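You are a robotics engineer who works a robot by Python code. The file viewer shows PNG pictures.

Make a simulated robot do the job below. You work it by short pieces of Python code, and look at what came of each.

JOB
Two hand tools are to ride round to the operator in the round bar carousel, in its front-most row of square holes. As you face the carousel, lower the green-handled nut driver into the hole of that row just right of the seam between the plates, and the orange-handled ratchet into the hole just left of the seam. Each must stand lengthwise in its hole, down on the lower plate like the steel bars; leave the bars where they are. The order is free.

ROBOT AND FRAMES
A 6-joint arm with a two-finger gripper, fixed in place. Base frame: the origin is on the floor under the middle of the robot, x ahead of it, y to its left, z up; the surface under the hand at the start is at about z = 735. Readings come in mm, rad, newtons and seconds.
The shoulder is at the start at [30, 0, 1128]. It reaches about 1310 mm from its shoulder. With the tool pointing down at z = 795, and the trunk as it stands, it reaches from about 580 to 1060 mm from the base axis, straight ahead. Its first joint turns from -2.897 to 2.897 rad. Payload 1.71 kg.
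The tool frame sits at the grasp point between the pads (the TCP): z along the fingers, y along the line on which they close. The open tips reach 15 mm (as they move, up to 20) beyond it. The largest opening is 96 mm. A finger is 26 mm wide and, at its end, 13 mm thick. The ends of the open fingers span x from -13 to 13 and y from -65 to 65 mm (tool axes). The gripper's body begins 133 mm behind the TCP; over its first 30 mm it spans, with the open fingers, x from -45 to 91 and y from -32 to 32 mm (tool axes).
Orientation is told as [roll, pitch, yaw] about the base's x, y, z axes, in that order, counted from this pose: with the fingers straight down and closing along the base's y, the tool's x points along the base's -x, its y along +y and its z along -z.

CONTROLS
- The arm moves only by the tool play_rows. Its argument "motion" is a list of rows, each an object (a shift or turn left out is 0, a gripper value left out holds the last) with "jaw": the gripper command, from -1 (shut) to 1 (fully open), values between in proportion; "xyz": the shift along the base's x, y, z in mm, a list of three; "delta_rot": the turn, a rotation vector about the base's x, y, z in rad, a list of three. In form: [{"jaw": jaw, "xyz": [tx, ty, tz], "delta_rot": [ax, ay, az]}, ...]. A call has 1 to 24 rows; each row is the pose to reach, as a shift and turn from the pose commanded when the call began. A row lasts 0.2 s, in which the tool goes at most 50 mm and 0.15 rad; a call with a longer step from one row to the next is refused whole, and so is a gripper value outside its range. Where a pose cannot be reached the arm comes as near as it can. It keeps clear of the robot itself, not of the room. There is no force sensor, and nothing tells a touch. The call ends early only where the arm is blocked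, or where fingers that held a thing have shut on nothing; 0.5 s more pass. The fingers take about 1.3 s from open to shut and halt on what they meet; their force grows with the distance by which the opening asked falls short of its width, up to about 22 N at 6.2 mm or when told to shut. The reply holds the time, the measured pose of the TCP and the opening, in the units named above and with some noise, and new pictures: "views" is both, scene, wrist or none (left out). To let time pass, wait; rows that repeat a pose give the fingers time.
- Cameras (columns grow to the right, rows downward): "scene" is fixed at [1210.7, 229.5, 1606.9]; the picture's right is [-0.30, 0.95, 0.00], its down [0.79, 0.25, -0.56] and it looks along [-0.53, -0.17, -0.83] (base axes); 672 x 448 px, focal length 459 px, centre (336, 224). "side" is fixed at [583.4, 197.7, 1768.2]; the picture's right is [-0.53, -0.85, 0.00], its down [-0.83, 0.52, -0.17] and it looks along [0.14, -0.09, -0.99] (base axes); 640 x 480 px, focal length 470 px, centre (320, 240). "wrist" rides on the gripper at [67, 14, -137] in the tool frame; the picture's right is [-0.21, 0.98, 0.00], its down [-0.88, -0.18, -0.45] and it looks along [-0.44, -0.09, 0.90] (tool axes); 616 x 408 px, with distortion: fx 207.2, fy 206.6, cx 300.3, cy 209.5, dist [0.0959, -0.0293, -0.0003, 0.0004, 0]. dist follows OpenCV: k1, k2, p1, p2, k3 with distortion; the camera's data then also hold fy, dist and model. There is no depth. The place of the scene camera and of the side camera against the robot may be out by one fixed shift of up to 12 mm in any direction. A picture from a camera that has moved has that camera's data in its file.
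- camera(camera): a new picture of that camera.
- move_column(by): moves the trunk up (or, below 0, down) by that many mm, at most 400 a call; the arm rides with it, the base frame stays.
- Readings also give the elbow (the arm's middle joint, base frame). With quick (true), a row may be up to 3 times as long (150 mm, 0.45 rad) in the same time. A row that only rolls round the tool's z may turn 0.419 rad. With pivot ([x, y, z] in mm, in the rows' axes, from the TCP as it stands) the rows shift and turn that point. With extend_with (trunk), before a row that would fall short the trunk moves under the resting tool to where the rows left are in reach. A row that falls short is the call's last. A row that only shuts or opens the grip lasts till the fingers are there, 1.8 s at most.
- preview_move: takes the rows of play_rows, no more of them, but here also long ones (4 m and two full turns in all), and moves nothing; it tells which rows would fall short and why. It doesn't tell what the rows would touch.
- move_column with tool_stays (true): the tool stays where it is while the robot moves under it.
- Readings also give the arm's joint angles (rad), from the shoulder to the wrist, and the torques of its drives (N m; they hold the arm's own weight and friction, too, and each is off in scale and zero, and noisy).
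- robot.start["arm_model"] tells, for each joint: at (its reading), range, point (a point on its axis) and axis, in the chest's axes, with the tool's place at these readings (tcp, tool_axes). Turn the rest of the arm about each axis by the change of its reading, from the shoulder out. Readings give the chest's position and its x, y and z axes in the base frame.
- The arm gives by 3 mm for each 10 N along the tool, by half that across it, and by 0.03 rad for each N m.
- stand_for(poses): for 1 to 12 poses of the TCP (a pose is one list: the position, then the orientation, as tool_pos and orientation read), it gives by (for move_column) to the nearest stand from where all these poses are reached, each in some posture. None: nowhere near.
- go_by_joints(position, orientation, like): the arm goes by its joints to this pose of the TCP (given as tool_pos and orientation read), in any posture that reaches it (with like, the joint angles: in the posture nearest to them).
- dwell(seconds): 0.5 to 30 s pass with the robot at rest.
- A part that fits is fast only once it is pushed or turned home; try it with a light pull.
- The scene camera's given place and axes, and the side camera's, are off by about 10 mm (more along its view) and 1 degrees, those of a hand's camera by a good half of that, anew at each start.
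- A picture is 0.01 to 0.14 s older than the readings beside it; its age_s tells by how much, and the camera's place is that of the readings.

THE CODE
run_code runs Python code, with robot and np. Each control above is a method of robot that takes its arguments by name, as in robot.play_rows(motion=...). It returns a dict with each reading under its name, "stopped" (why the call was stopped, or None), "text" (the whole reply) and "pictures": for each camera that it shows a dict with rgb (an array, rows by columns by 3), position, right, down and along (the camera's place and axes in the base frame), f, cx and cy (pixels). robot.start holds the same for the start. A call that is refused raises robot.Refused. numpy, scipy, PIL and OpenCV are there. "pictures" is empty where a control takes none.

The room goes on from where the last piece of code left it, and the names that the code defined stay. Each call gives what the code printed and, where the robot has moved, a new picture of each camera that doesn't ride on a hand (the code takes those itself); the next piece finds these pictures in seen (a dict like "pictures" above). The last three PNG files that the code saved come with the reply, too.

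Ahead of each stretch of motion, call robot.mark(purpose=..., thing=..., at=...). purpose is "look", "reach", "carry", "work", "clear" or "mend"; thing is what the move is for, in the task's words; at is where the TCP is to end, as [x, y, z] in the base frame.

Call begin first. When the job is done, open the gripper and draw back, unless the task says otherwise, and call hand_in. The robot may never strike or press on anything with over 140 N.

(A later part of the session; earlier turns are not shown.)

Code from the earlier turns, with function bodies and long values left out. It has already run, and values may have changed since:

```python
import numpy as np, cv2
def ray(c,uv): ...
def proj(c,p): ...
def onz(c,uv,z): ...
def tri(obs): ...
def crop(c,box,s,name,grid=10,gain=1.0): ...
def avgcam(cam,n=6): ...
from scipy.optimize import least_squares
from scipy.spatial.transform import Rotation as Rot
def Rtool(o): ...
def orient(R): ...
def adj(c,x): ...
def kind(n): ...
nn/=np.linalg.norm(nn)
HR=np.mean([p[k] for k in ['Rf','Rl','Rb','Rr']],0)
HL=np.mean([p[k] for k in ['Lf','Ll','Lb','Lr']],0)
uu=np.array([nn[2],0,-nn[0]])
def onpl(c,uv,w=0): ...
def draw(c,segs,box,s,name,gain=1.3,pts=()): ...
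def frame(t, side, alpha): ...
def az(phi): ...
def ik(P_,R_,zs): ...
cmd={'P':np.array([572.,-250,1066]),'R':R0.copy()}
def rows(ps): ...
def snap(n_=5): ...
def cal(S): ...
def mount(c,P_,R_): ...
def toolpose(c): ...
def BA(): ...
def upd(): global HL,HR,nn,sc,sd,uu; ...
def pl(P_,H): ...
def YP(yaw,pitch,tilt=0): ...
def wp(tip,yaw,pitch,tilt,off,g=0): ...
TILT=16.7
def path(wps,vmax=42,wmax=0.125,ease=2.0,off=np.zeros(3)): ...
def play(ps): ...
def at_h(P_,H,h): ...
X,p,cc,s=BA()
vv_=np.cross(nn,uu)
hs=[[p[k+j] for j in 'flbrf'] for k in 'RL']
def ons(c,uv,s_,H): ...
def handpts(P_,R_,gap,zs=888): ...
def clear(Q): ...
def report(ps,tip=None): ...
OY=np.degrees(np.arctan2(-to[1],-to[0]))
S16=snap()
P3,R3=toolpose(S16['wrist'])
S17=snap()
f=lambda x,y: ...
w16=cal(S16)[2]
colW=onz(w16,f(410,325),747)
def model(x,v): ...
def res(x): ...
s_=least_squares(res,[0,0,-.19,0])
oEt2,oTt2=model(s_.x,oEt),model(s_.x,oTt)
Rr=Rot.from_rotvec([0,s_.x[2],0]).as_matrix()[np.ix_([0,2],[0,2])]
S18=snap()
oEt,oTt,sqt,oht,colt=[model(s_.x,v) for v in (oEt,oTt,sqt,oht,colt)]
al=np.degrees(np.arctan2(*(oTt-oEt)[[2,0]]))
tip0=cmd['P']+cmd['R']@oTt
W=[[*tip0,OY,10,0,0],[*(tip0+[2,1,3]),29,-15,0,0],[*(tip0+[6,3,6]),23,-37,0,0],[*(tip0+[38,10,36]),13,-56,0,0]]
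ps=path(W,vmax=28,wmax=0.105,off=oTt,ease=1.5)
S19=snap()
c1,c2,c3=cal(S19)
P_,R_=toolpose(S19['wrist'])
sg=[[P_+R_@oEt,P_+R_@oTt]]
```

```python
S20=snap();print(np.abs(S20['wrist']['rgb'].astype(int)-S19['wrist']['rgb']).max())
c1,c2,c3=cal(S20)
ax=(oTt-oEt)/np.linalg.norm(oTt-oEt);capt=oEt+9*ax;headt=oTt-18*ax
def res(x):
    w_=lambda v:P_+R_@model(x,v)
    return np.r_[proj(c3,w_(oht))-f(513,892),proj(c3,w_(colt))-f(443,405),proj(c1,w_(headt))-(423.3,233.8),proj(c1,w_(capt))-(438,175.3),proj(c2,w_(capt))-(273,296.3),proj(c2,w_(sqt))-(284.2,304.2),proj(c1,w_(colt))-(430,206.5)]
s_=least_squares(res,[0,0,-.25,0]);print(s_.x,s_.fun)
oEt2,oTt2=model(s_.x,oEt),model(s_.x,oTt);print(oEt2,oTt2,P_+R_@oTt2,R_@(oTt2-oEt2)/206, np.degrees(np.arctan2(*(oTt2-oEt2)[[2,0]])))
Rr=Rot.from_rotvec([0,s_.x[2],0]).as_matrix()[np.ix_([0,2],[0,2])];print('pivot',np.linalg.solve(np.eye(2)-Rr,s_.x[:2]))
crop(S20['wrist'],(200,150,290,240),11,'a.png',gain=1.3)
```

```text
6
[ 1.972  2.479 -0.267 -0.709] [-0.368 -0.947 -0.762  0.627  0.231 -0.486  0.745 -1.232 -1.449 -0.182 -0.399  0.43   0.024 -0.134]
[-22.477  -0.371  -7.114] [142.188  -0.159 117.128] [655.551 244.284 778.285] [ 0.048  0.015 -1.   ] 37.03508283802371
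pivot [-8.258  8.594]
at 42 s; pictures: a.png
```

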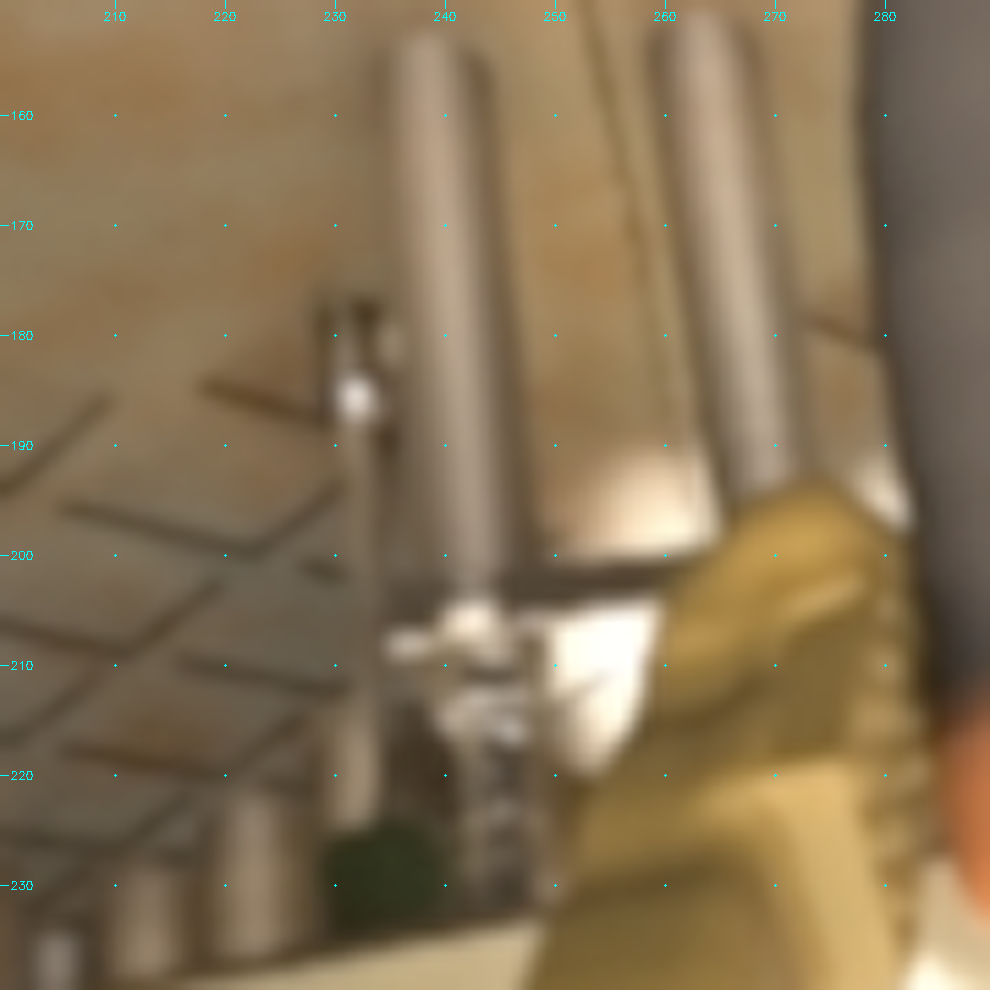

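```python
oEt,oTt,sqt,oht,colt,capt,headt=[model(s_.x,v) for v in (oEt,oTt,sqt,oht,colt,capt,headt)]
al=np.degrees(np.arctan2(*(oTt-oEt)[[2,0]]))
print('nut driver tip',pl(onpl(c3,(231.7,177),-198),HR))
tipgoal=HL+28*nn-1*uu-1*vv_
Rf=YP(-90,al-90,TILT);Pf=tipgoal-Rf@oTt;print(Pf)
W=[[*cmd['P'],13,-56,0,0],[700,252,1085,-35,al-90,0,0],[790,266,1190,-76,al-90,6,0],[*Pf,-90,al-90,TILT,0]]
ps=path(W,vmax=30,wmax=0.11,ease=3);report(ps+[(at_h(Pf,HL,20),Rf,0)],oTt)
print(len(ps),robot.preview_move(motion=rows(ps[-23:]+[(at_h(Pf,HL,20),Rf,0)]))['text'])
Q,nf=handpts(at_h(Pf,HL,20),Rf,56);foot=[q-((q-HL)@nn)*nn for q in Q]
draw(c2,[],(0,0,320,300),4,'a.png',pts=foot,gain=1)
draw(c1,[],(340,220,672,448),4,'b.png',pts=foot,gain=1)
```

```text
nut driver tip [ -23.    4. -198.]
[ 902.248  273.507 1202.985]
[641. 240. 965.] fing (153, 188, 276) body (293, 315, 385) [-0.45 -0.02  2.23 -0.35  0.64  0.43] tip [658. 243. 782.] (187, 227, 321)
[644. 241. 973.] fing (153, 186, 273) body (296, 316, 387) [-0.47 -0.03  2.2  -0.44  0.67  0.54] tip [660. 243. 789.] (182, 222, 317)
[648. 242. 984.] fing (152, 184, 270) body (299, 318, 388) [-0.5  -0.02  2.17 -0.54  0.73  0.68] tip [663. 242. 801.] (176, 215, 310)
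[ 654.  243. 1000.] fing (152, 181, 265) body (303, 319, 389) [-0.54 -0.01  2.12 -0.65  0.81  0.84] tip [667. 242. 816.] (167, 206, 301)
[ 661.  244. 1015.] fing (149, 177, 261) body (304, 320, 390) [-0.57  0.01  2.08 -0.73  0.9   0.97] tip [672. 243. 831.] (159, 196, 292)
[ 669.  246. 1030.] fing (146, 172, 258) body (305, 319, 390) [-0.59  0.04  2.04 -0.79  1.    1.07] tip [679. 243. 846.] (151, 187, 283)
[ 677.  248. 1046.] fing (145, 166, 254) body (304, 319, 390) [-0.61  0.07  2.   -0.83  1.09  1.17] tip [685. 244. 862.] (143, 178, 274)
[ 686.  249. 1061.] fing (145, 163, 250) body (297, 319, 390) [-0.62  0.11  1.95 -0.86  1.17  1.25] tip [693. 246. 877.] (134, 170, 266)
[ 695.  251. 1077.] fing (146, 161, 244) body (288, 320, 388) [-0.63  0.15  1.91 -0.89  1.26  1.33] tip [701. 247. 893.] (125, 161, 257)
[ 704.  253. 1092.] fing (149, 161, 239) body (280, 319, 387) [-0.63  0.19  1.87 -0.91  1.35  1.4 ] tip [711. 248. 908.] (115, 151, 249)
[ 714.  255. 1109.] fing (155, 162, 235) body (273, 314, 388) [-0.63  0.24  1.82 -0.92  1.43  1.47] tip [721. 249. 925.] (105, 142, 240)
[ 724.  256. 1126.] fing (164, 164, 234) body (268, 311, 389) [-0.63  0.29  1.77 -0.93  1.5   1.54] tip [732. 250. 942.] (94, 130, 231)
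[ 735.  258. 1143.] fing (175, 169, 234) body (263, 308, 391) [-0.63  0.34  1.72 -0.94  1.58  1.6 ] tip [744. 252. 959.] (80, 118, 220)
[ 747.  260. 1159.] fing (187, 175, 234) body (260, 307, 387) [-0.62  0.4   1.66 -0.94  1.65  1.67] tip [759. 253. 975.] (67, 103, 208)
[ 761.  262. 1174.] fing (197, 182, 232) body (258, 306, 381) [-0.61  0.46  1.6  -0.94  1.71  1.74] tip [776. 255. 990.] (58, 87, 193)
[ 779.  265. 1186.] fing (204, 187, 229) body (256, 304, 374) [-0.59  0.54  1.54 -0.94  1.76  1.82] tip [ 798.  257. 1003.] (52, 71, 177)
[ 803.  267. 1193.] fing (205, 189, 221) body (252, 302, 364) [-0.58  0.63  1.47 -0.93  1.81  1.89] tip [ 828.  260. 1011.] (49, 52, 156)
[ 831.  269. 1198.] fing (203, 190, 214) body (246, 299, 356) [-0.56  0.73  1.39 -0.93  1.83  1.96] tip [ 863.  262. 1017.] (45, 43, 136)
[ 860.  271. 1201.] fing (200, 187, 209) body (239, 300, 351) [-0.54  0.83  1.3  -0.93  1.83  2.02] tip [ 900.  263. 1022.] (39, 55, 121)
[ 881.  272. 1203.] fing (196, 186, 206) body (234, 302, 348) [-0.53  0.95  1.2  -0.93  1.83  2.07] tip [ 927.  264. 1024.] (34, 74, 116)
code9:7: RuntimeWarning: invalid value encountered in arccos
  j2=th-np.arccos((500**2+D*D-461**2)/(1000*D));j4=th+np.arccos((461**2+D*D-500**2)/(922*D))
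[ 895.  273. 1203.] fing (193, 186, 204) body (231, 304, 347) [-0.52   nan   nan -0.93  1.82  2.1 ] tip [ 946.  265. 1026.] (30, 88, 115)
[ 902.  274. 1203.] fing (191, 186, 202) body (229, 306, 346) [-0.52   nan   nan -0.93  1.82  2.11] tip [ 955.  266. 1027.] (28, 96, 116)
[ 957.  274. 1019.] fing (0, 63, 101) body (37, 192, 240) [-0.49  1.1   1.47 -0.94  1.8   2.09] tip [1010.  266.  843.] (51, 115, 136)
22 would fall short: row 21, 22 (row 21: the arm is stretched; short by 5.0 mm and 0.017 rad; another posture of the arm reaches the last pose; with extend_with the robot looks for a place from which the rows are in reach)
at 42 s; pictures: scene, side, a.png, b.png
```

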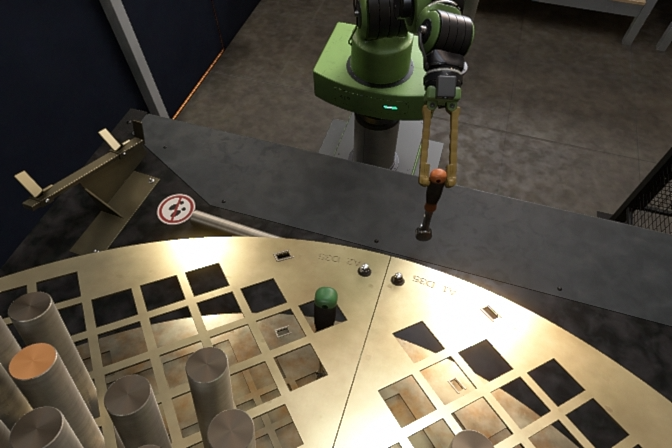

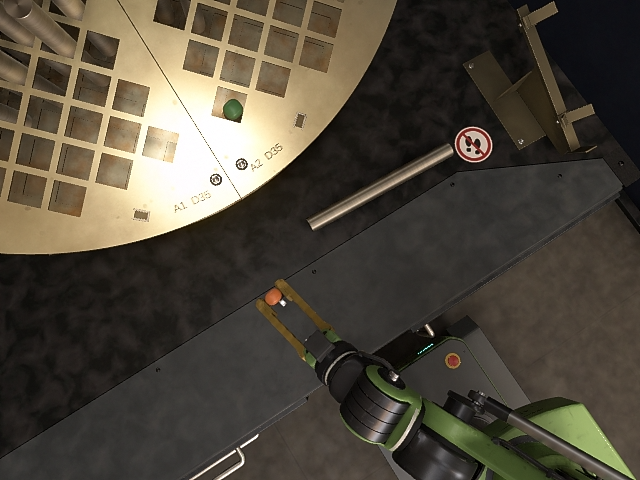

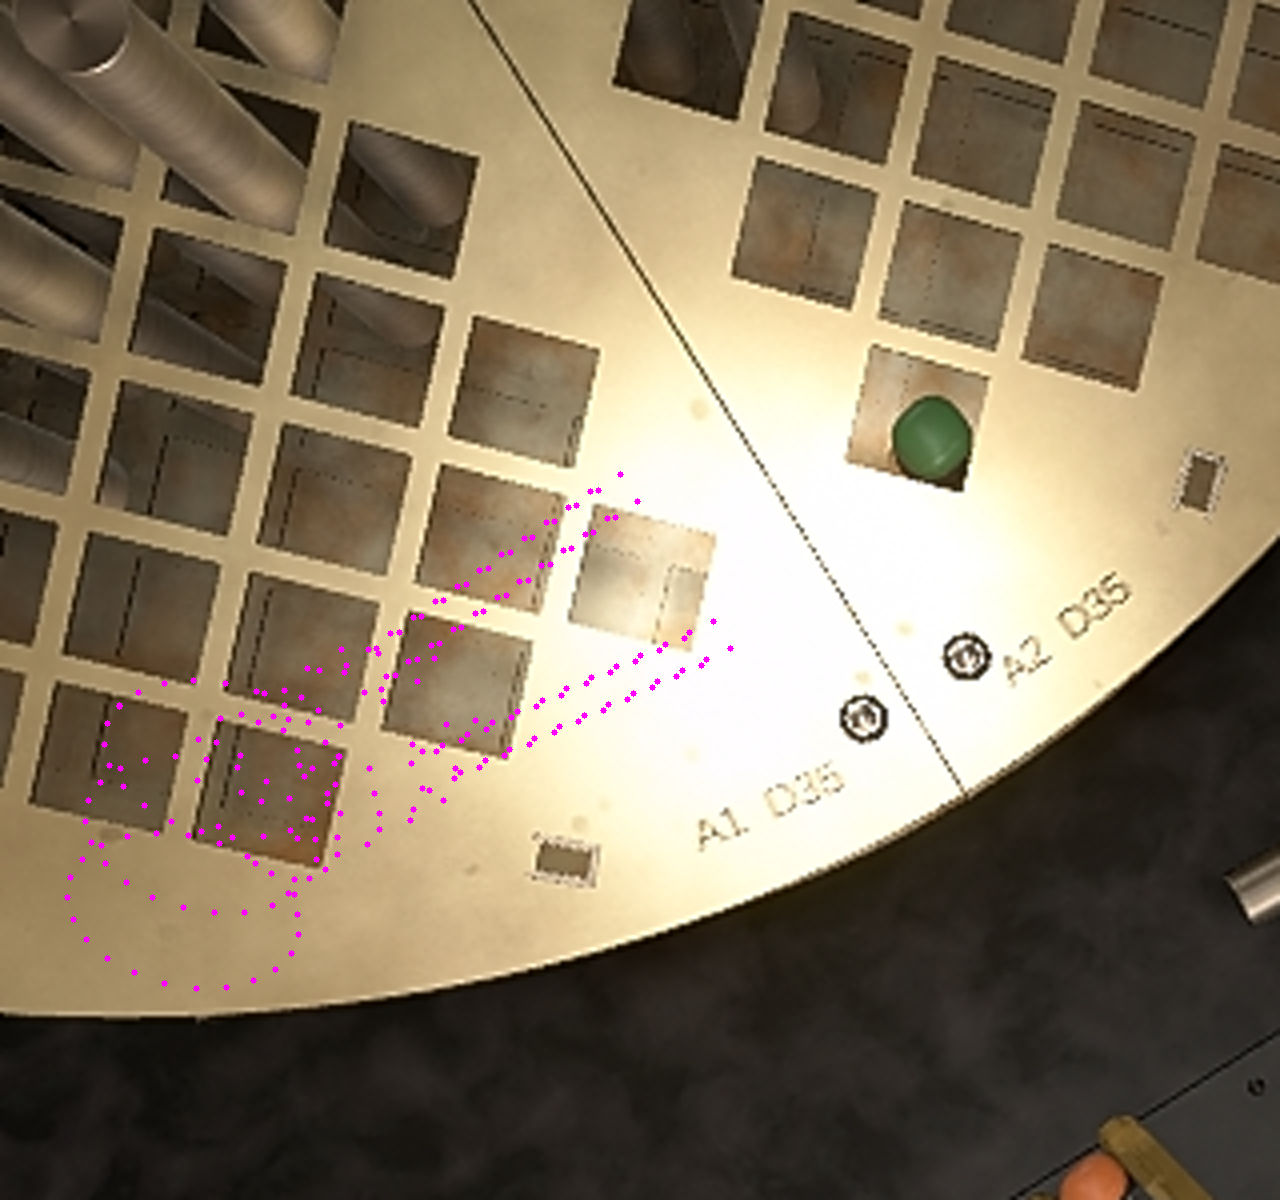

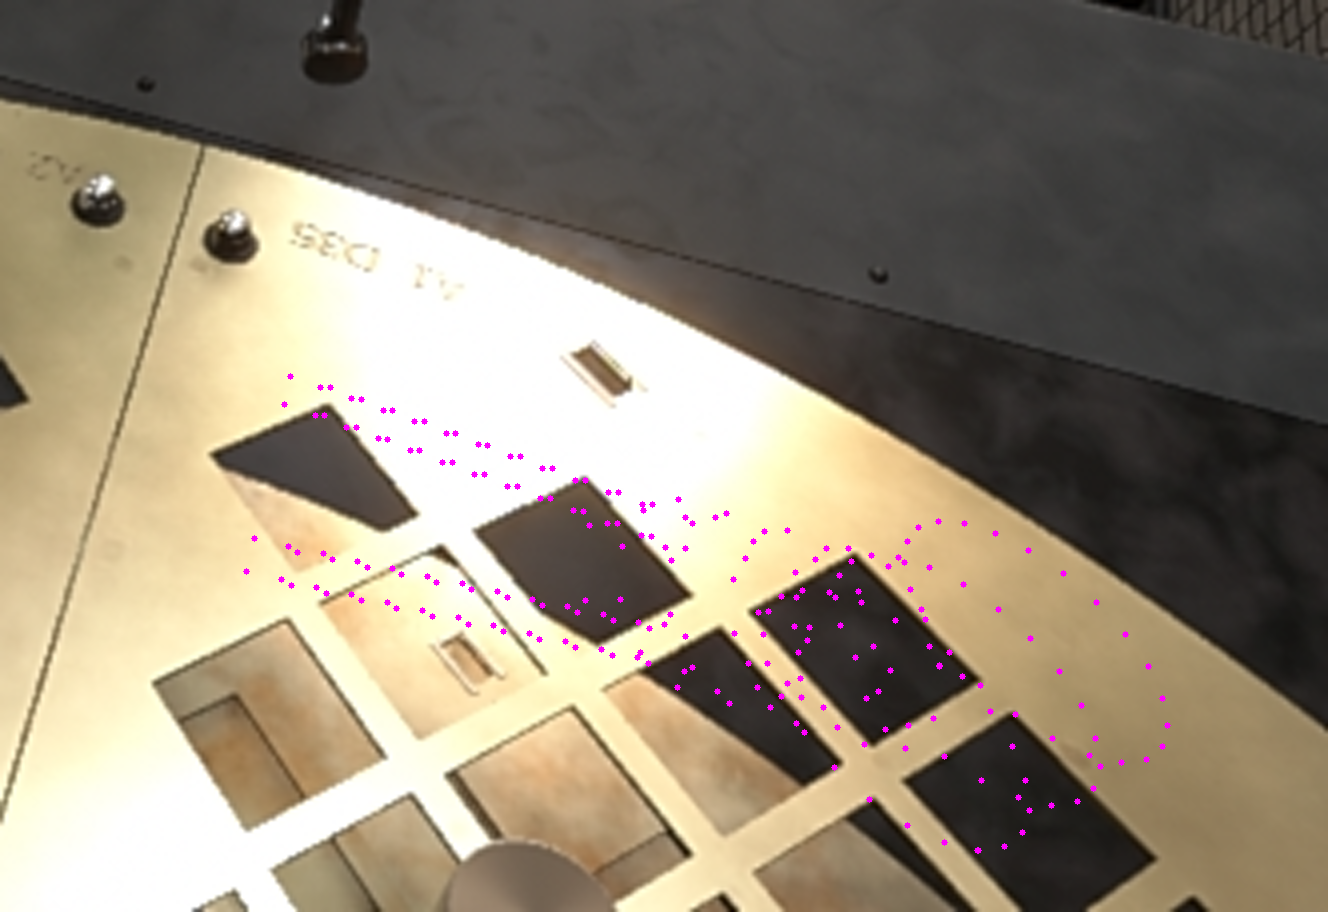

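```python
robot.mark(purpose='carry',thing='orange-handled ratchet',at=[float(v) for v in at_h(Pf,HL,21)])
r=robot.move_column(by=130);print(r['text'])
cmd['P']=cmd['P']+[0,0,130]
W=[[*cmd['P'],13,-56,0,0],[705,252,1150,-38,al-90,0,0],[790,266,1193,-77,al-90,6,0],[*Pf,-90,al-90,TILT,0]]
ps=path(W,vmax=30,wmax=0.11,ease=3)
pv=robot.preview_move(motion=rows(ps[-23:]+[(at_h(Pf,HL,20),Rf,0)]));print(len(ps),pv['text'])
if 'every row is in reach' in pv['text'] and r['finger_gap']>28 and np.linalg.norm(np.array(r['tool_pos'])-cmd['P'])<5:
    r=play(ps)
S21=snap();c1,c2,c3=cal(S21);P_,R_=toolpose(S21['wrist']);sg=[[P_+R_@oEt,P_+R_@oTt]]
draw(c3,sg+hs,(170,0,450,280),4,'a.png',pts=[P_+R_@oht,P_+R_@colt])
draw(c1,sg+hs,(370,160,570,370),6,'b.png',gain=1.2,pts=[P_+R_@v for v in (sqt,colt,headt,capt)])
draw(c2,sg+hs,(70,70,200,200),8,'c.png',gain=1.0,pts=[P_+R_@v for v in (sqt,colt,headt,capt)])
```

```text
clock: 43.7
tool_pos: [638.9, 240.2, 1091.5]
orientation: [0.004, -0.973, 0.23]
finger_gap: 28.9
joint angles: [-0.461, -0.07, 0.0, 2.22, -0.333, 0.62, 0.401]
joint torques: [1.11, -15.07, -0.16, -16.36, -0.2, -0.86, -0.11]
elbow: [-0.7, -15.5, 1517.9]
trunk travel left (down, up): [-186.0, 204.0]
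chest position: [16.2, 1.1, 1019.5]
chest axes: [[0.9999, 0.0, -0.0156], [0.0, 1.0, 0.0], [0.0156, 0.0, 0.9999]]
22 every row is in reach
clock: 48.6
tool_pos: [903.9, 274.2, 1202.5]
orientation: [0.462, -0.872, -1.935]
finger_gap: 28.9
joint angles: [-0.531, 0.855, 0.0, 1.539, -0.937, 1.822, 2.129]
joint torques: [0.54, -49.6, 0.28, -18.6, -2.02, 0.15, 0.03]
elbow: [354.2, 189.3, 1346.0]
joints allow a turn about the tool's z of: [0.873, -5.061]
trunk travel left (down, up): [-186.0, 204.0]
chest position: [16.5, 1.3, 1019.6]
chest axes: [[0.9999, 0.0, -0.0159], [0.0, 1.0, -0.0002], [0.0159, 0.0002, 0.9999]]
err [ 1.652  0.693 -0.485] [-0.001  0.001 -0.   ]
at 49 s; pictures: scene, side, a.png, b.png, c.png
```

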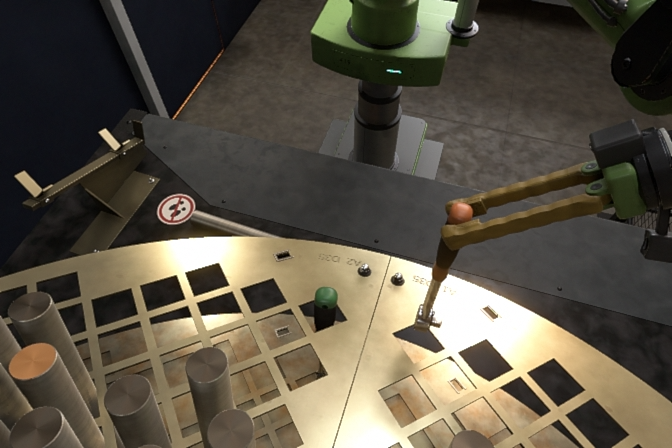

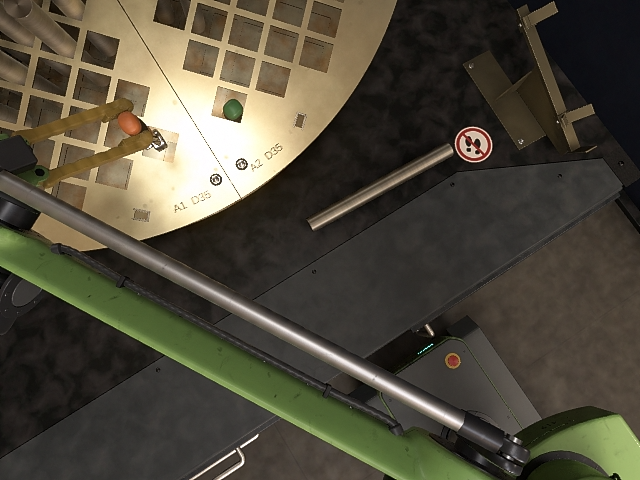

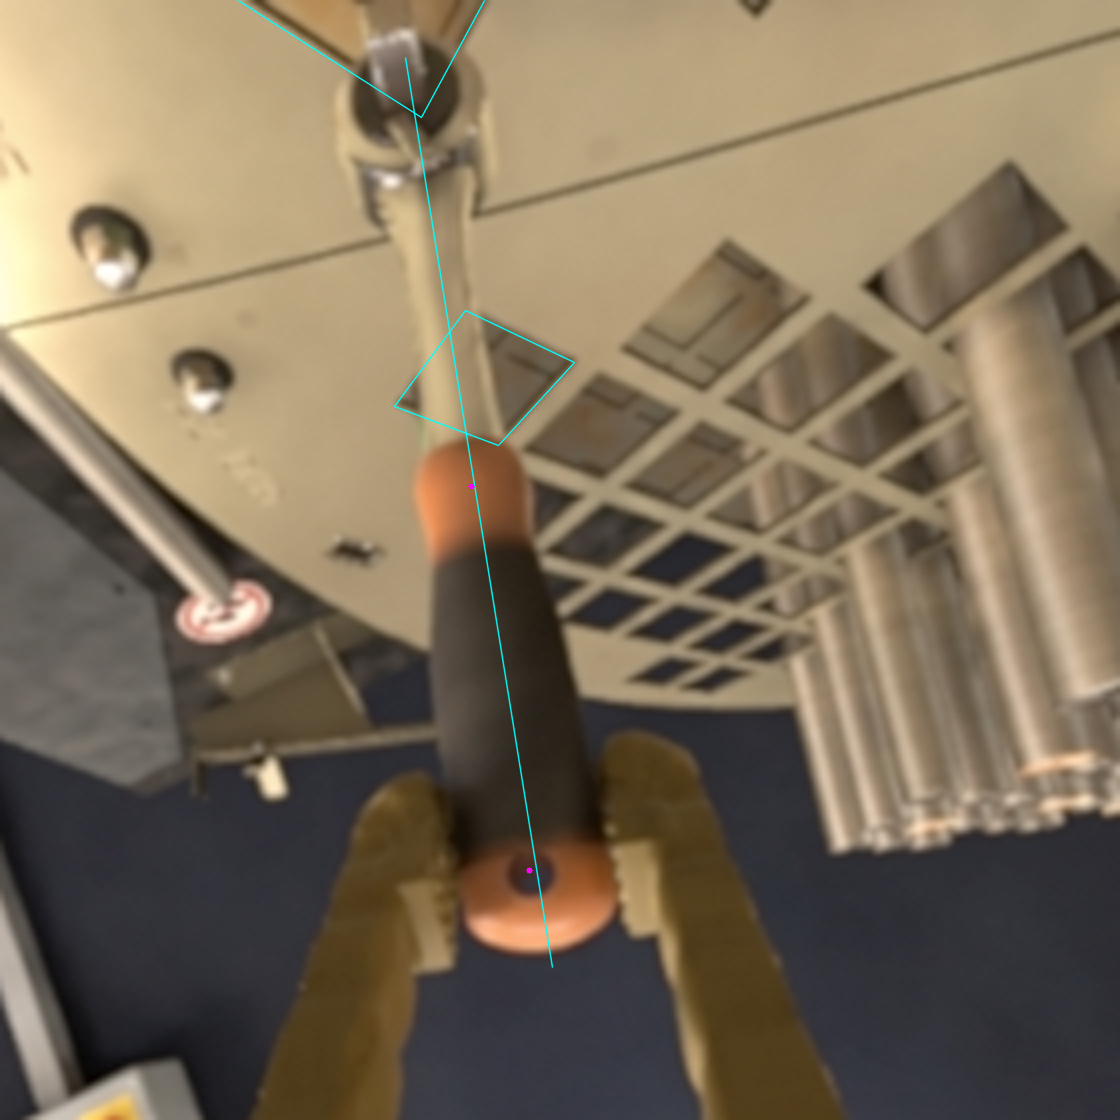

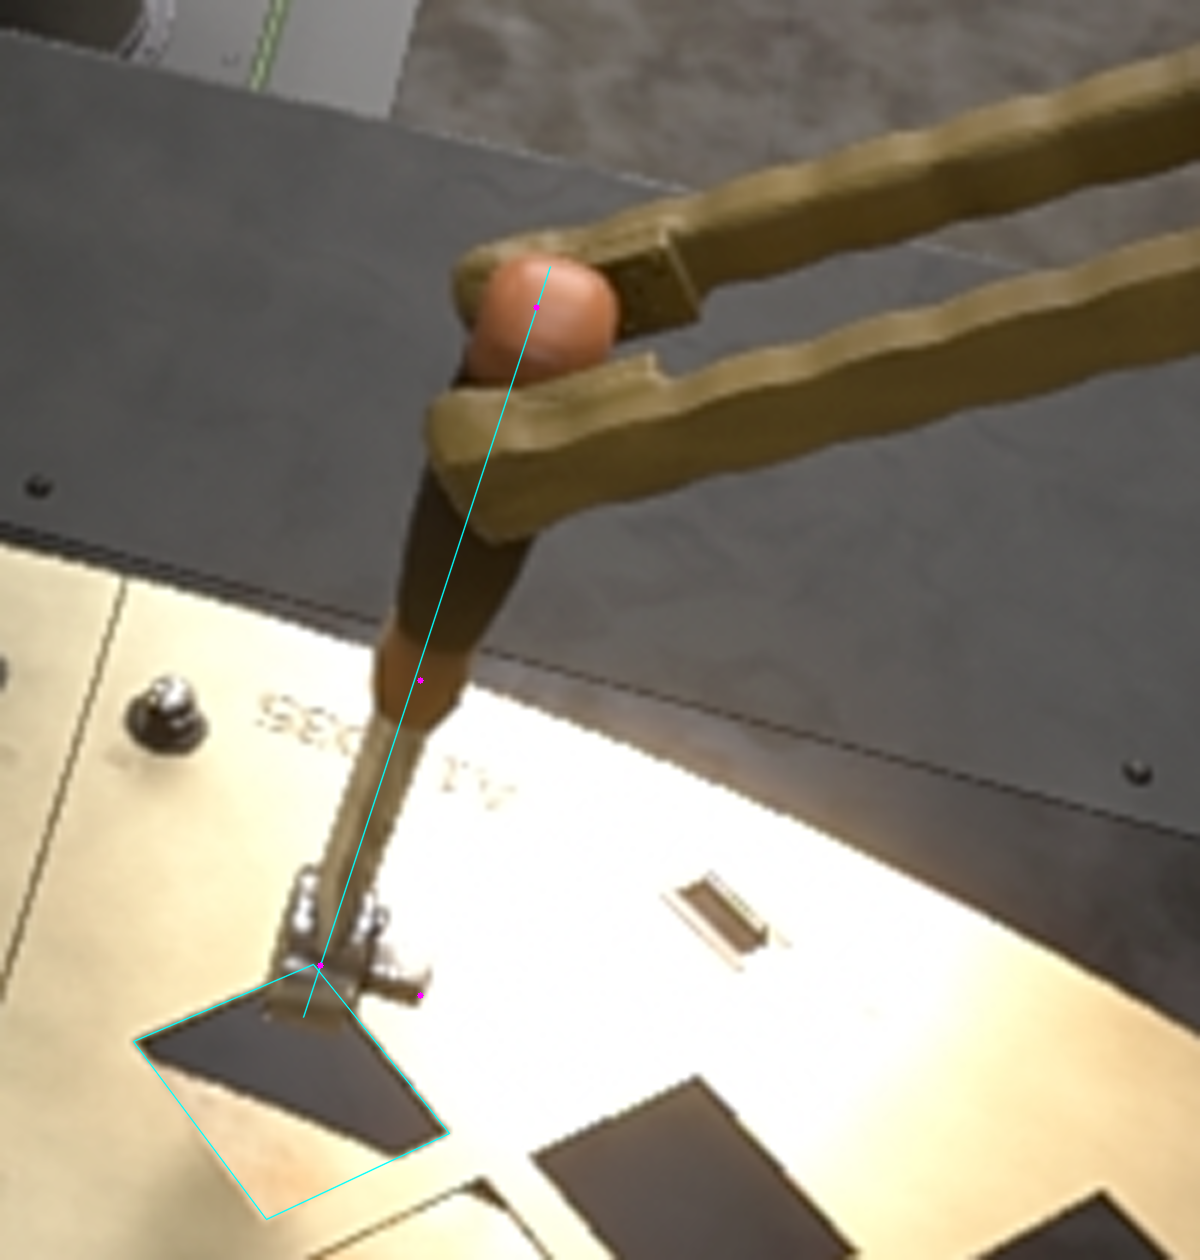

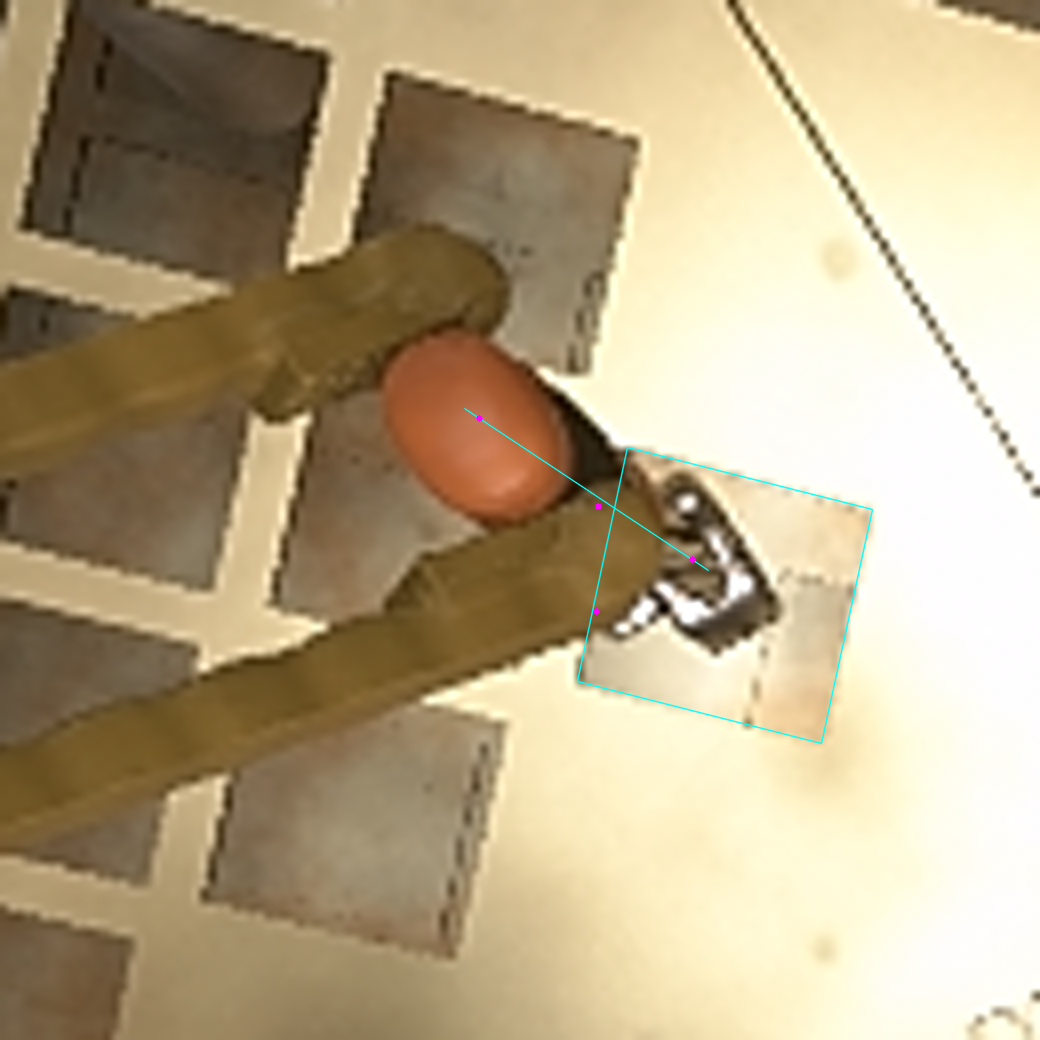

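```python
t_=tri([(c1,(423.3,317.5)),(c2,(157,140))]);print('head',pl(t_[0],HL),t_[1],'pred',pl(P_+R_@headt,HL),'tcp',pl(P_,HL),'cmd',pl(Pf,HL))
Pm=at_h(Pf,HL,130)
Pe=at_h(Pf,HL,22)-2.5*uu+1*vv_
T2=TILT+3.3
ps=path([[*Pf,-90,al-90,TILT,0],[*Pm,-90,al-90,TILT,0],[*Pe,-90,al-90,T2,0]],vmax=20,ease=2.5)
r=play(ps)
S22=snap();c1,c2,c3=cal(S22);P_,R_=toolpose(S22['wrist']);sg=[[P_+R_@oEt,P_+R_@oTt]]
pk=[[p[k+j]-197*nn for j in 'flbrf'] for k in 'RL']
print('tcp',pl(P_,HL),'tip',pl(P_+R_@oTt,HL),'end',pl(P_+R_@oEt,HL))
draw(c3,sg+hs,(170,0,450,280),4,'a.png',pts=[P_+R_@oht,P_+R_@colt])
draw(c1,sg+pk,(360,280,530,440),7,'b.png',gain=1.2,pts=[P_+R_@v for v in (sqt,colt,headt,capt)])
draw(c2,sg+pk,(100,100,210,200),10,'c.png',gain=1.0,pts=[P_+R_@v for v in (sqt,colt,headt,capt)])
```

```text
head [-0.8 -2.8 46.8] [0.4 0.4] pred [ 1.3 -2.1 43.9] tcp [  1.3   6.1 209.9] cmd [ -1.    7.1 212. ]
clock: 51.6
tool_pos: [953.5, 274.9, 1020.9]
orientation: [0.536, -0.847, -1.99]
finger_gap: 28.9
joint angles: [-0.51, 1.025, 0.0, 1.789, -0.955, 1.773, 2.155]
joint torques: [0.76, -52.76, 0.07, -18.86, -1.8, 0.06, 0.15]
elbow: [405.1, 209.0, 1281.2]
joints allow a turn about the tool's z of: [0.873, -5.061]
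trunk travel left (down, up): [-186.0, 204.0]
chest position: [16.5, 1.2, 1019.6]
chest axes: [[0.9999, 0.0, -0.0159], [0.0, 1.0, -0.0001], [0.0159, 0.0001, 0.9999]]
err [-0.799  0.159  0.704] [0.003 0.004 0.001]
tcp [-3.2  7.8 22.9] tip [   6.4    0.3 -160.9] end [-4.8 -0.1 45.1]
at 52 s; pictures: scene, side, a.png, b.png, c.png
```

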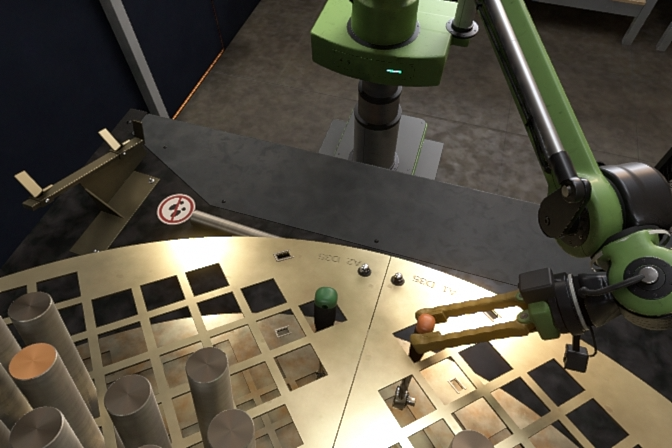

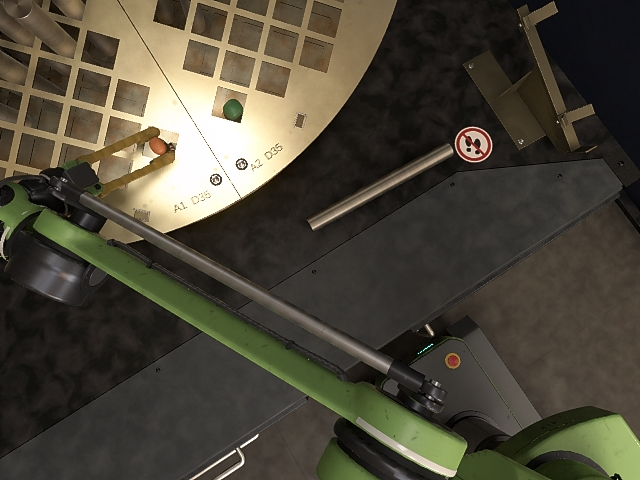

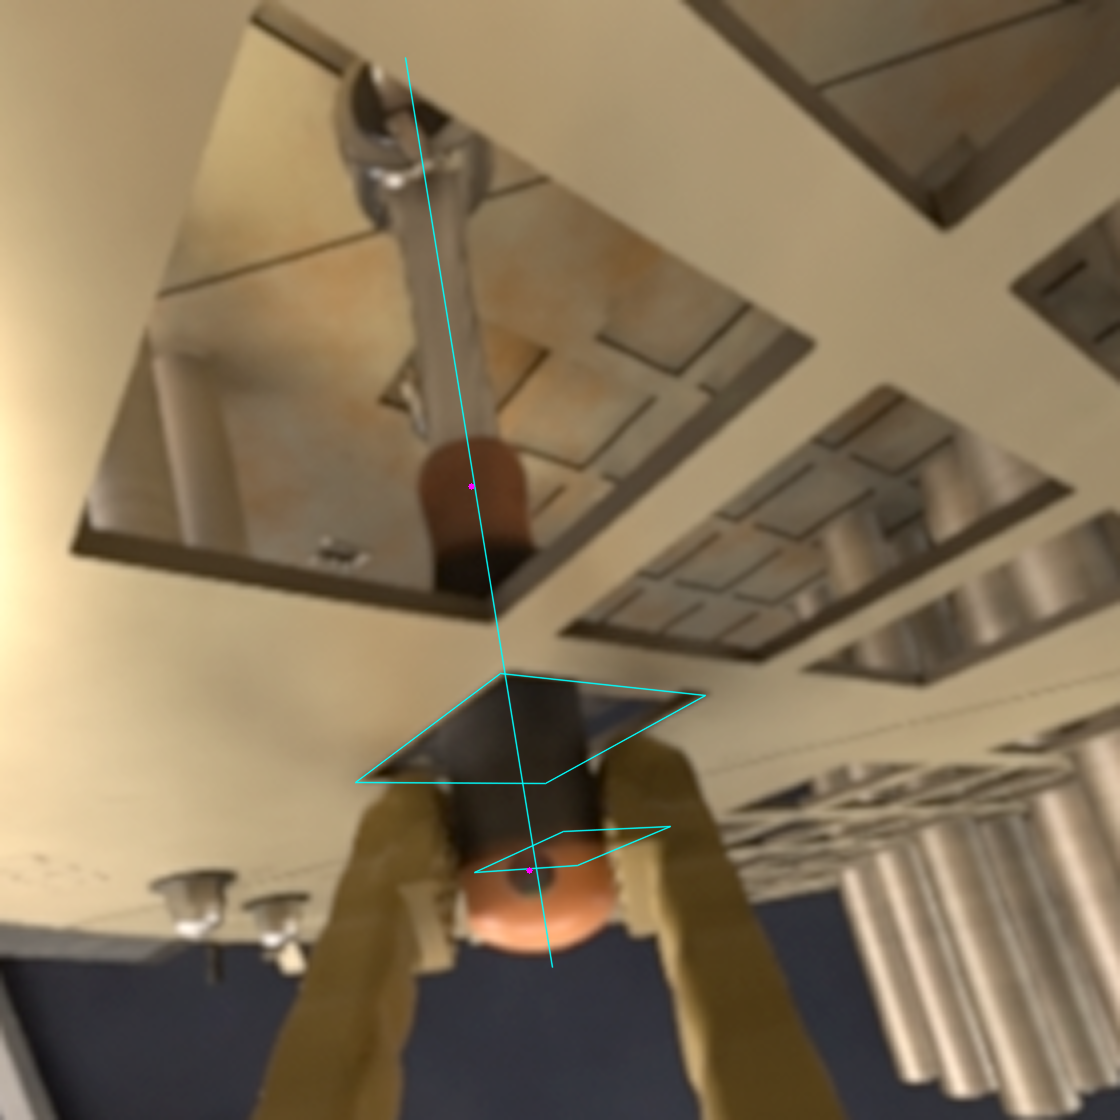

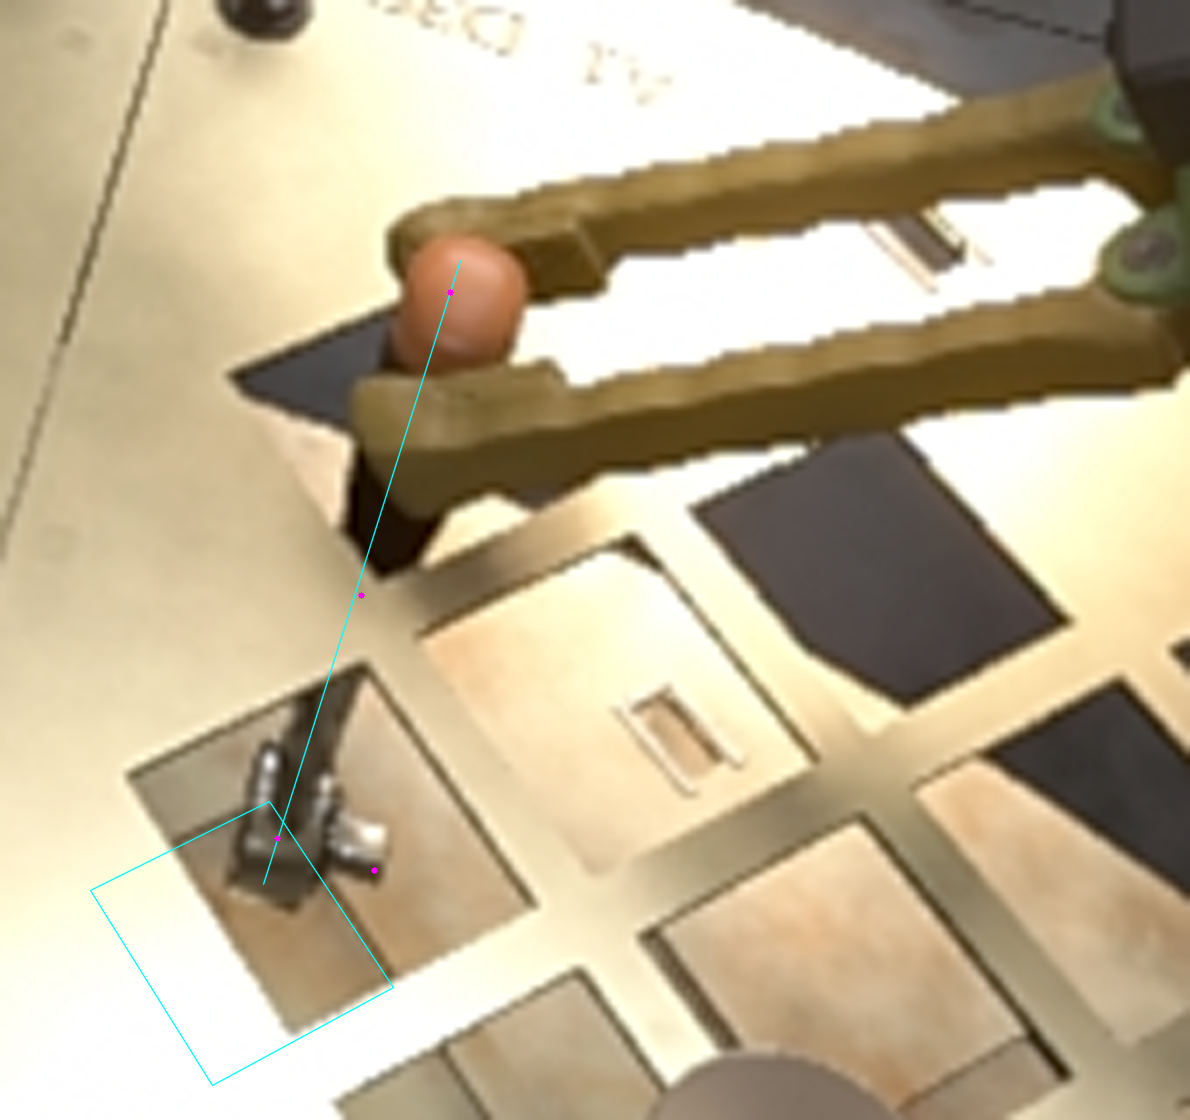

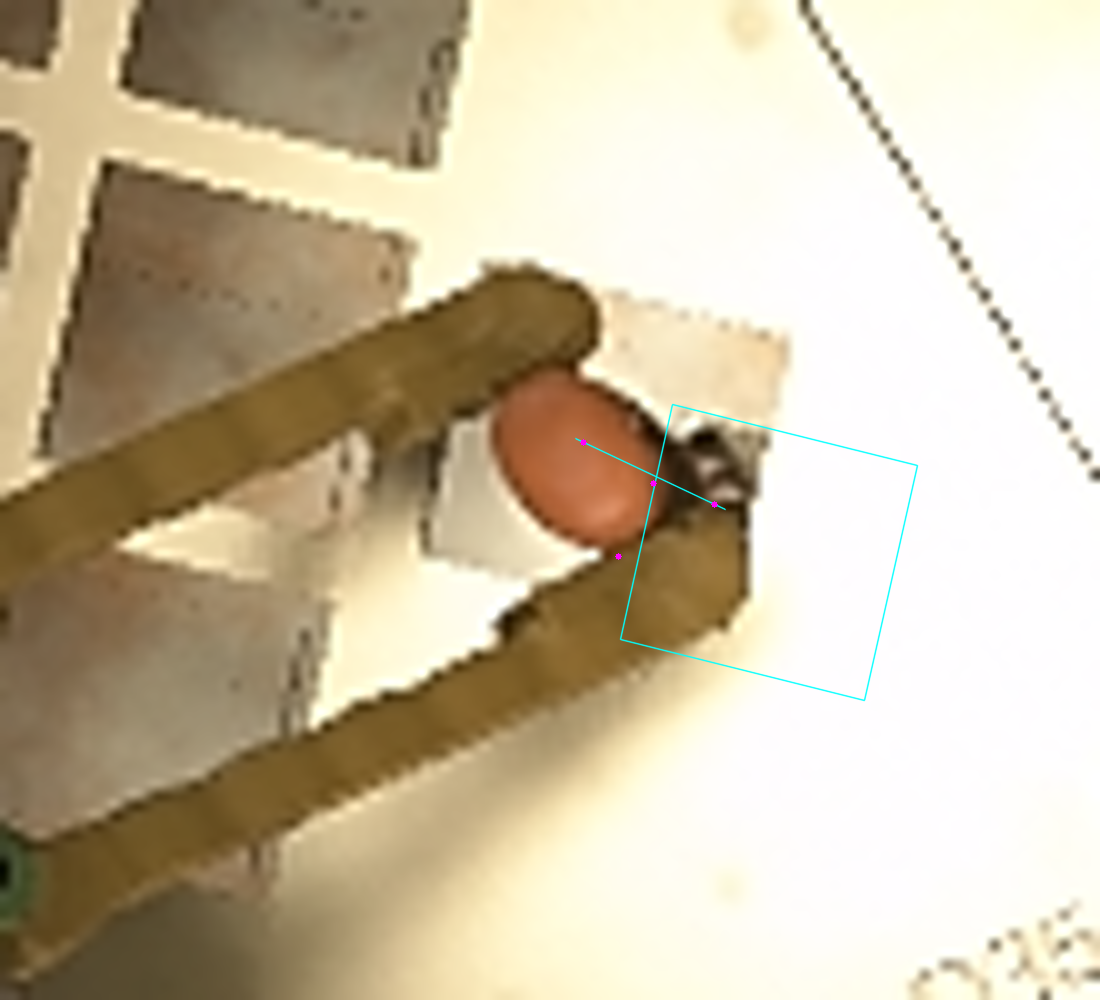

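```python
robot.mark(purpose='clear',thing='orange-handled ratchet',at=[float(v) for v in Pe])
r=play([(cmd['P'],cmd['R'],56)])
S23=snap();S23=snap();c1,c2,c3=cal(S23)
draw(c3,[],(170,0,450,280),4,'a.png')
draw(c1,pk,(360,280,530,440),7,'b.png',gain=1.2)
draw(c2,[],(100,100,210,200),10,'c.png',gain=1.0)
```

```text
clock: 52.4
tool_pos: [953.5, 275.1, 1021.2]
orientation: [0.546, -0.846, -1.997]
finger_gap: 55.9
joint angles: [-0.51, 1.023, 0.0, 1.791, -0.96, 1.772, 2.159]
joint torques: [0.54, -52.1, 0.05, -17.35, -1.14, 0.12, 0.08]
elbow: [405.1, 209.0, 1281.2]
joints allow a turn about the tool's z of: [0.873, -5.061]
trunk travel left (down, up): [-186.0, 204.0]
chest position: [16.4, 1.2, 1019.6]
chest axes: [[0.9999, 0.0, -0.0158], [0.0, 1.0, -0.0001], [0.0158, 0.0001, 0.9999]]
err [-0.799  0.359  1.004] [ 0.001 -0.002  0.001]
at 52 s; pictures: scene, side, a.png, b.png, c.png
```

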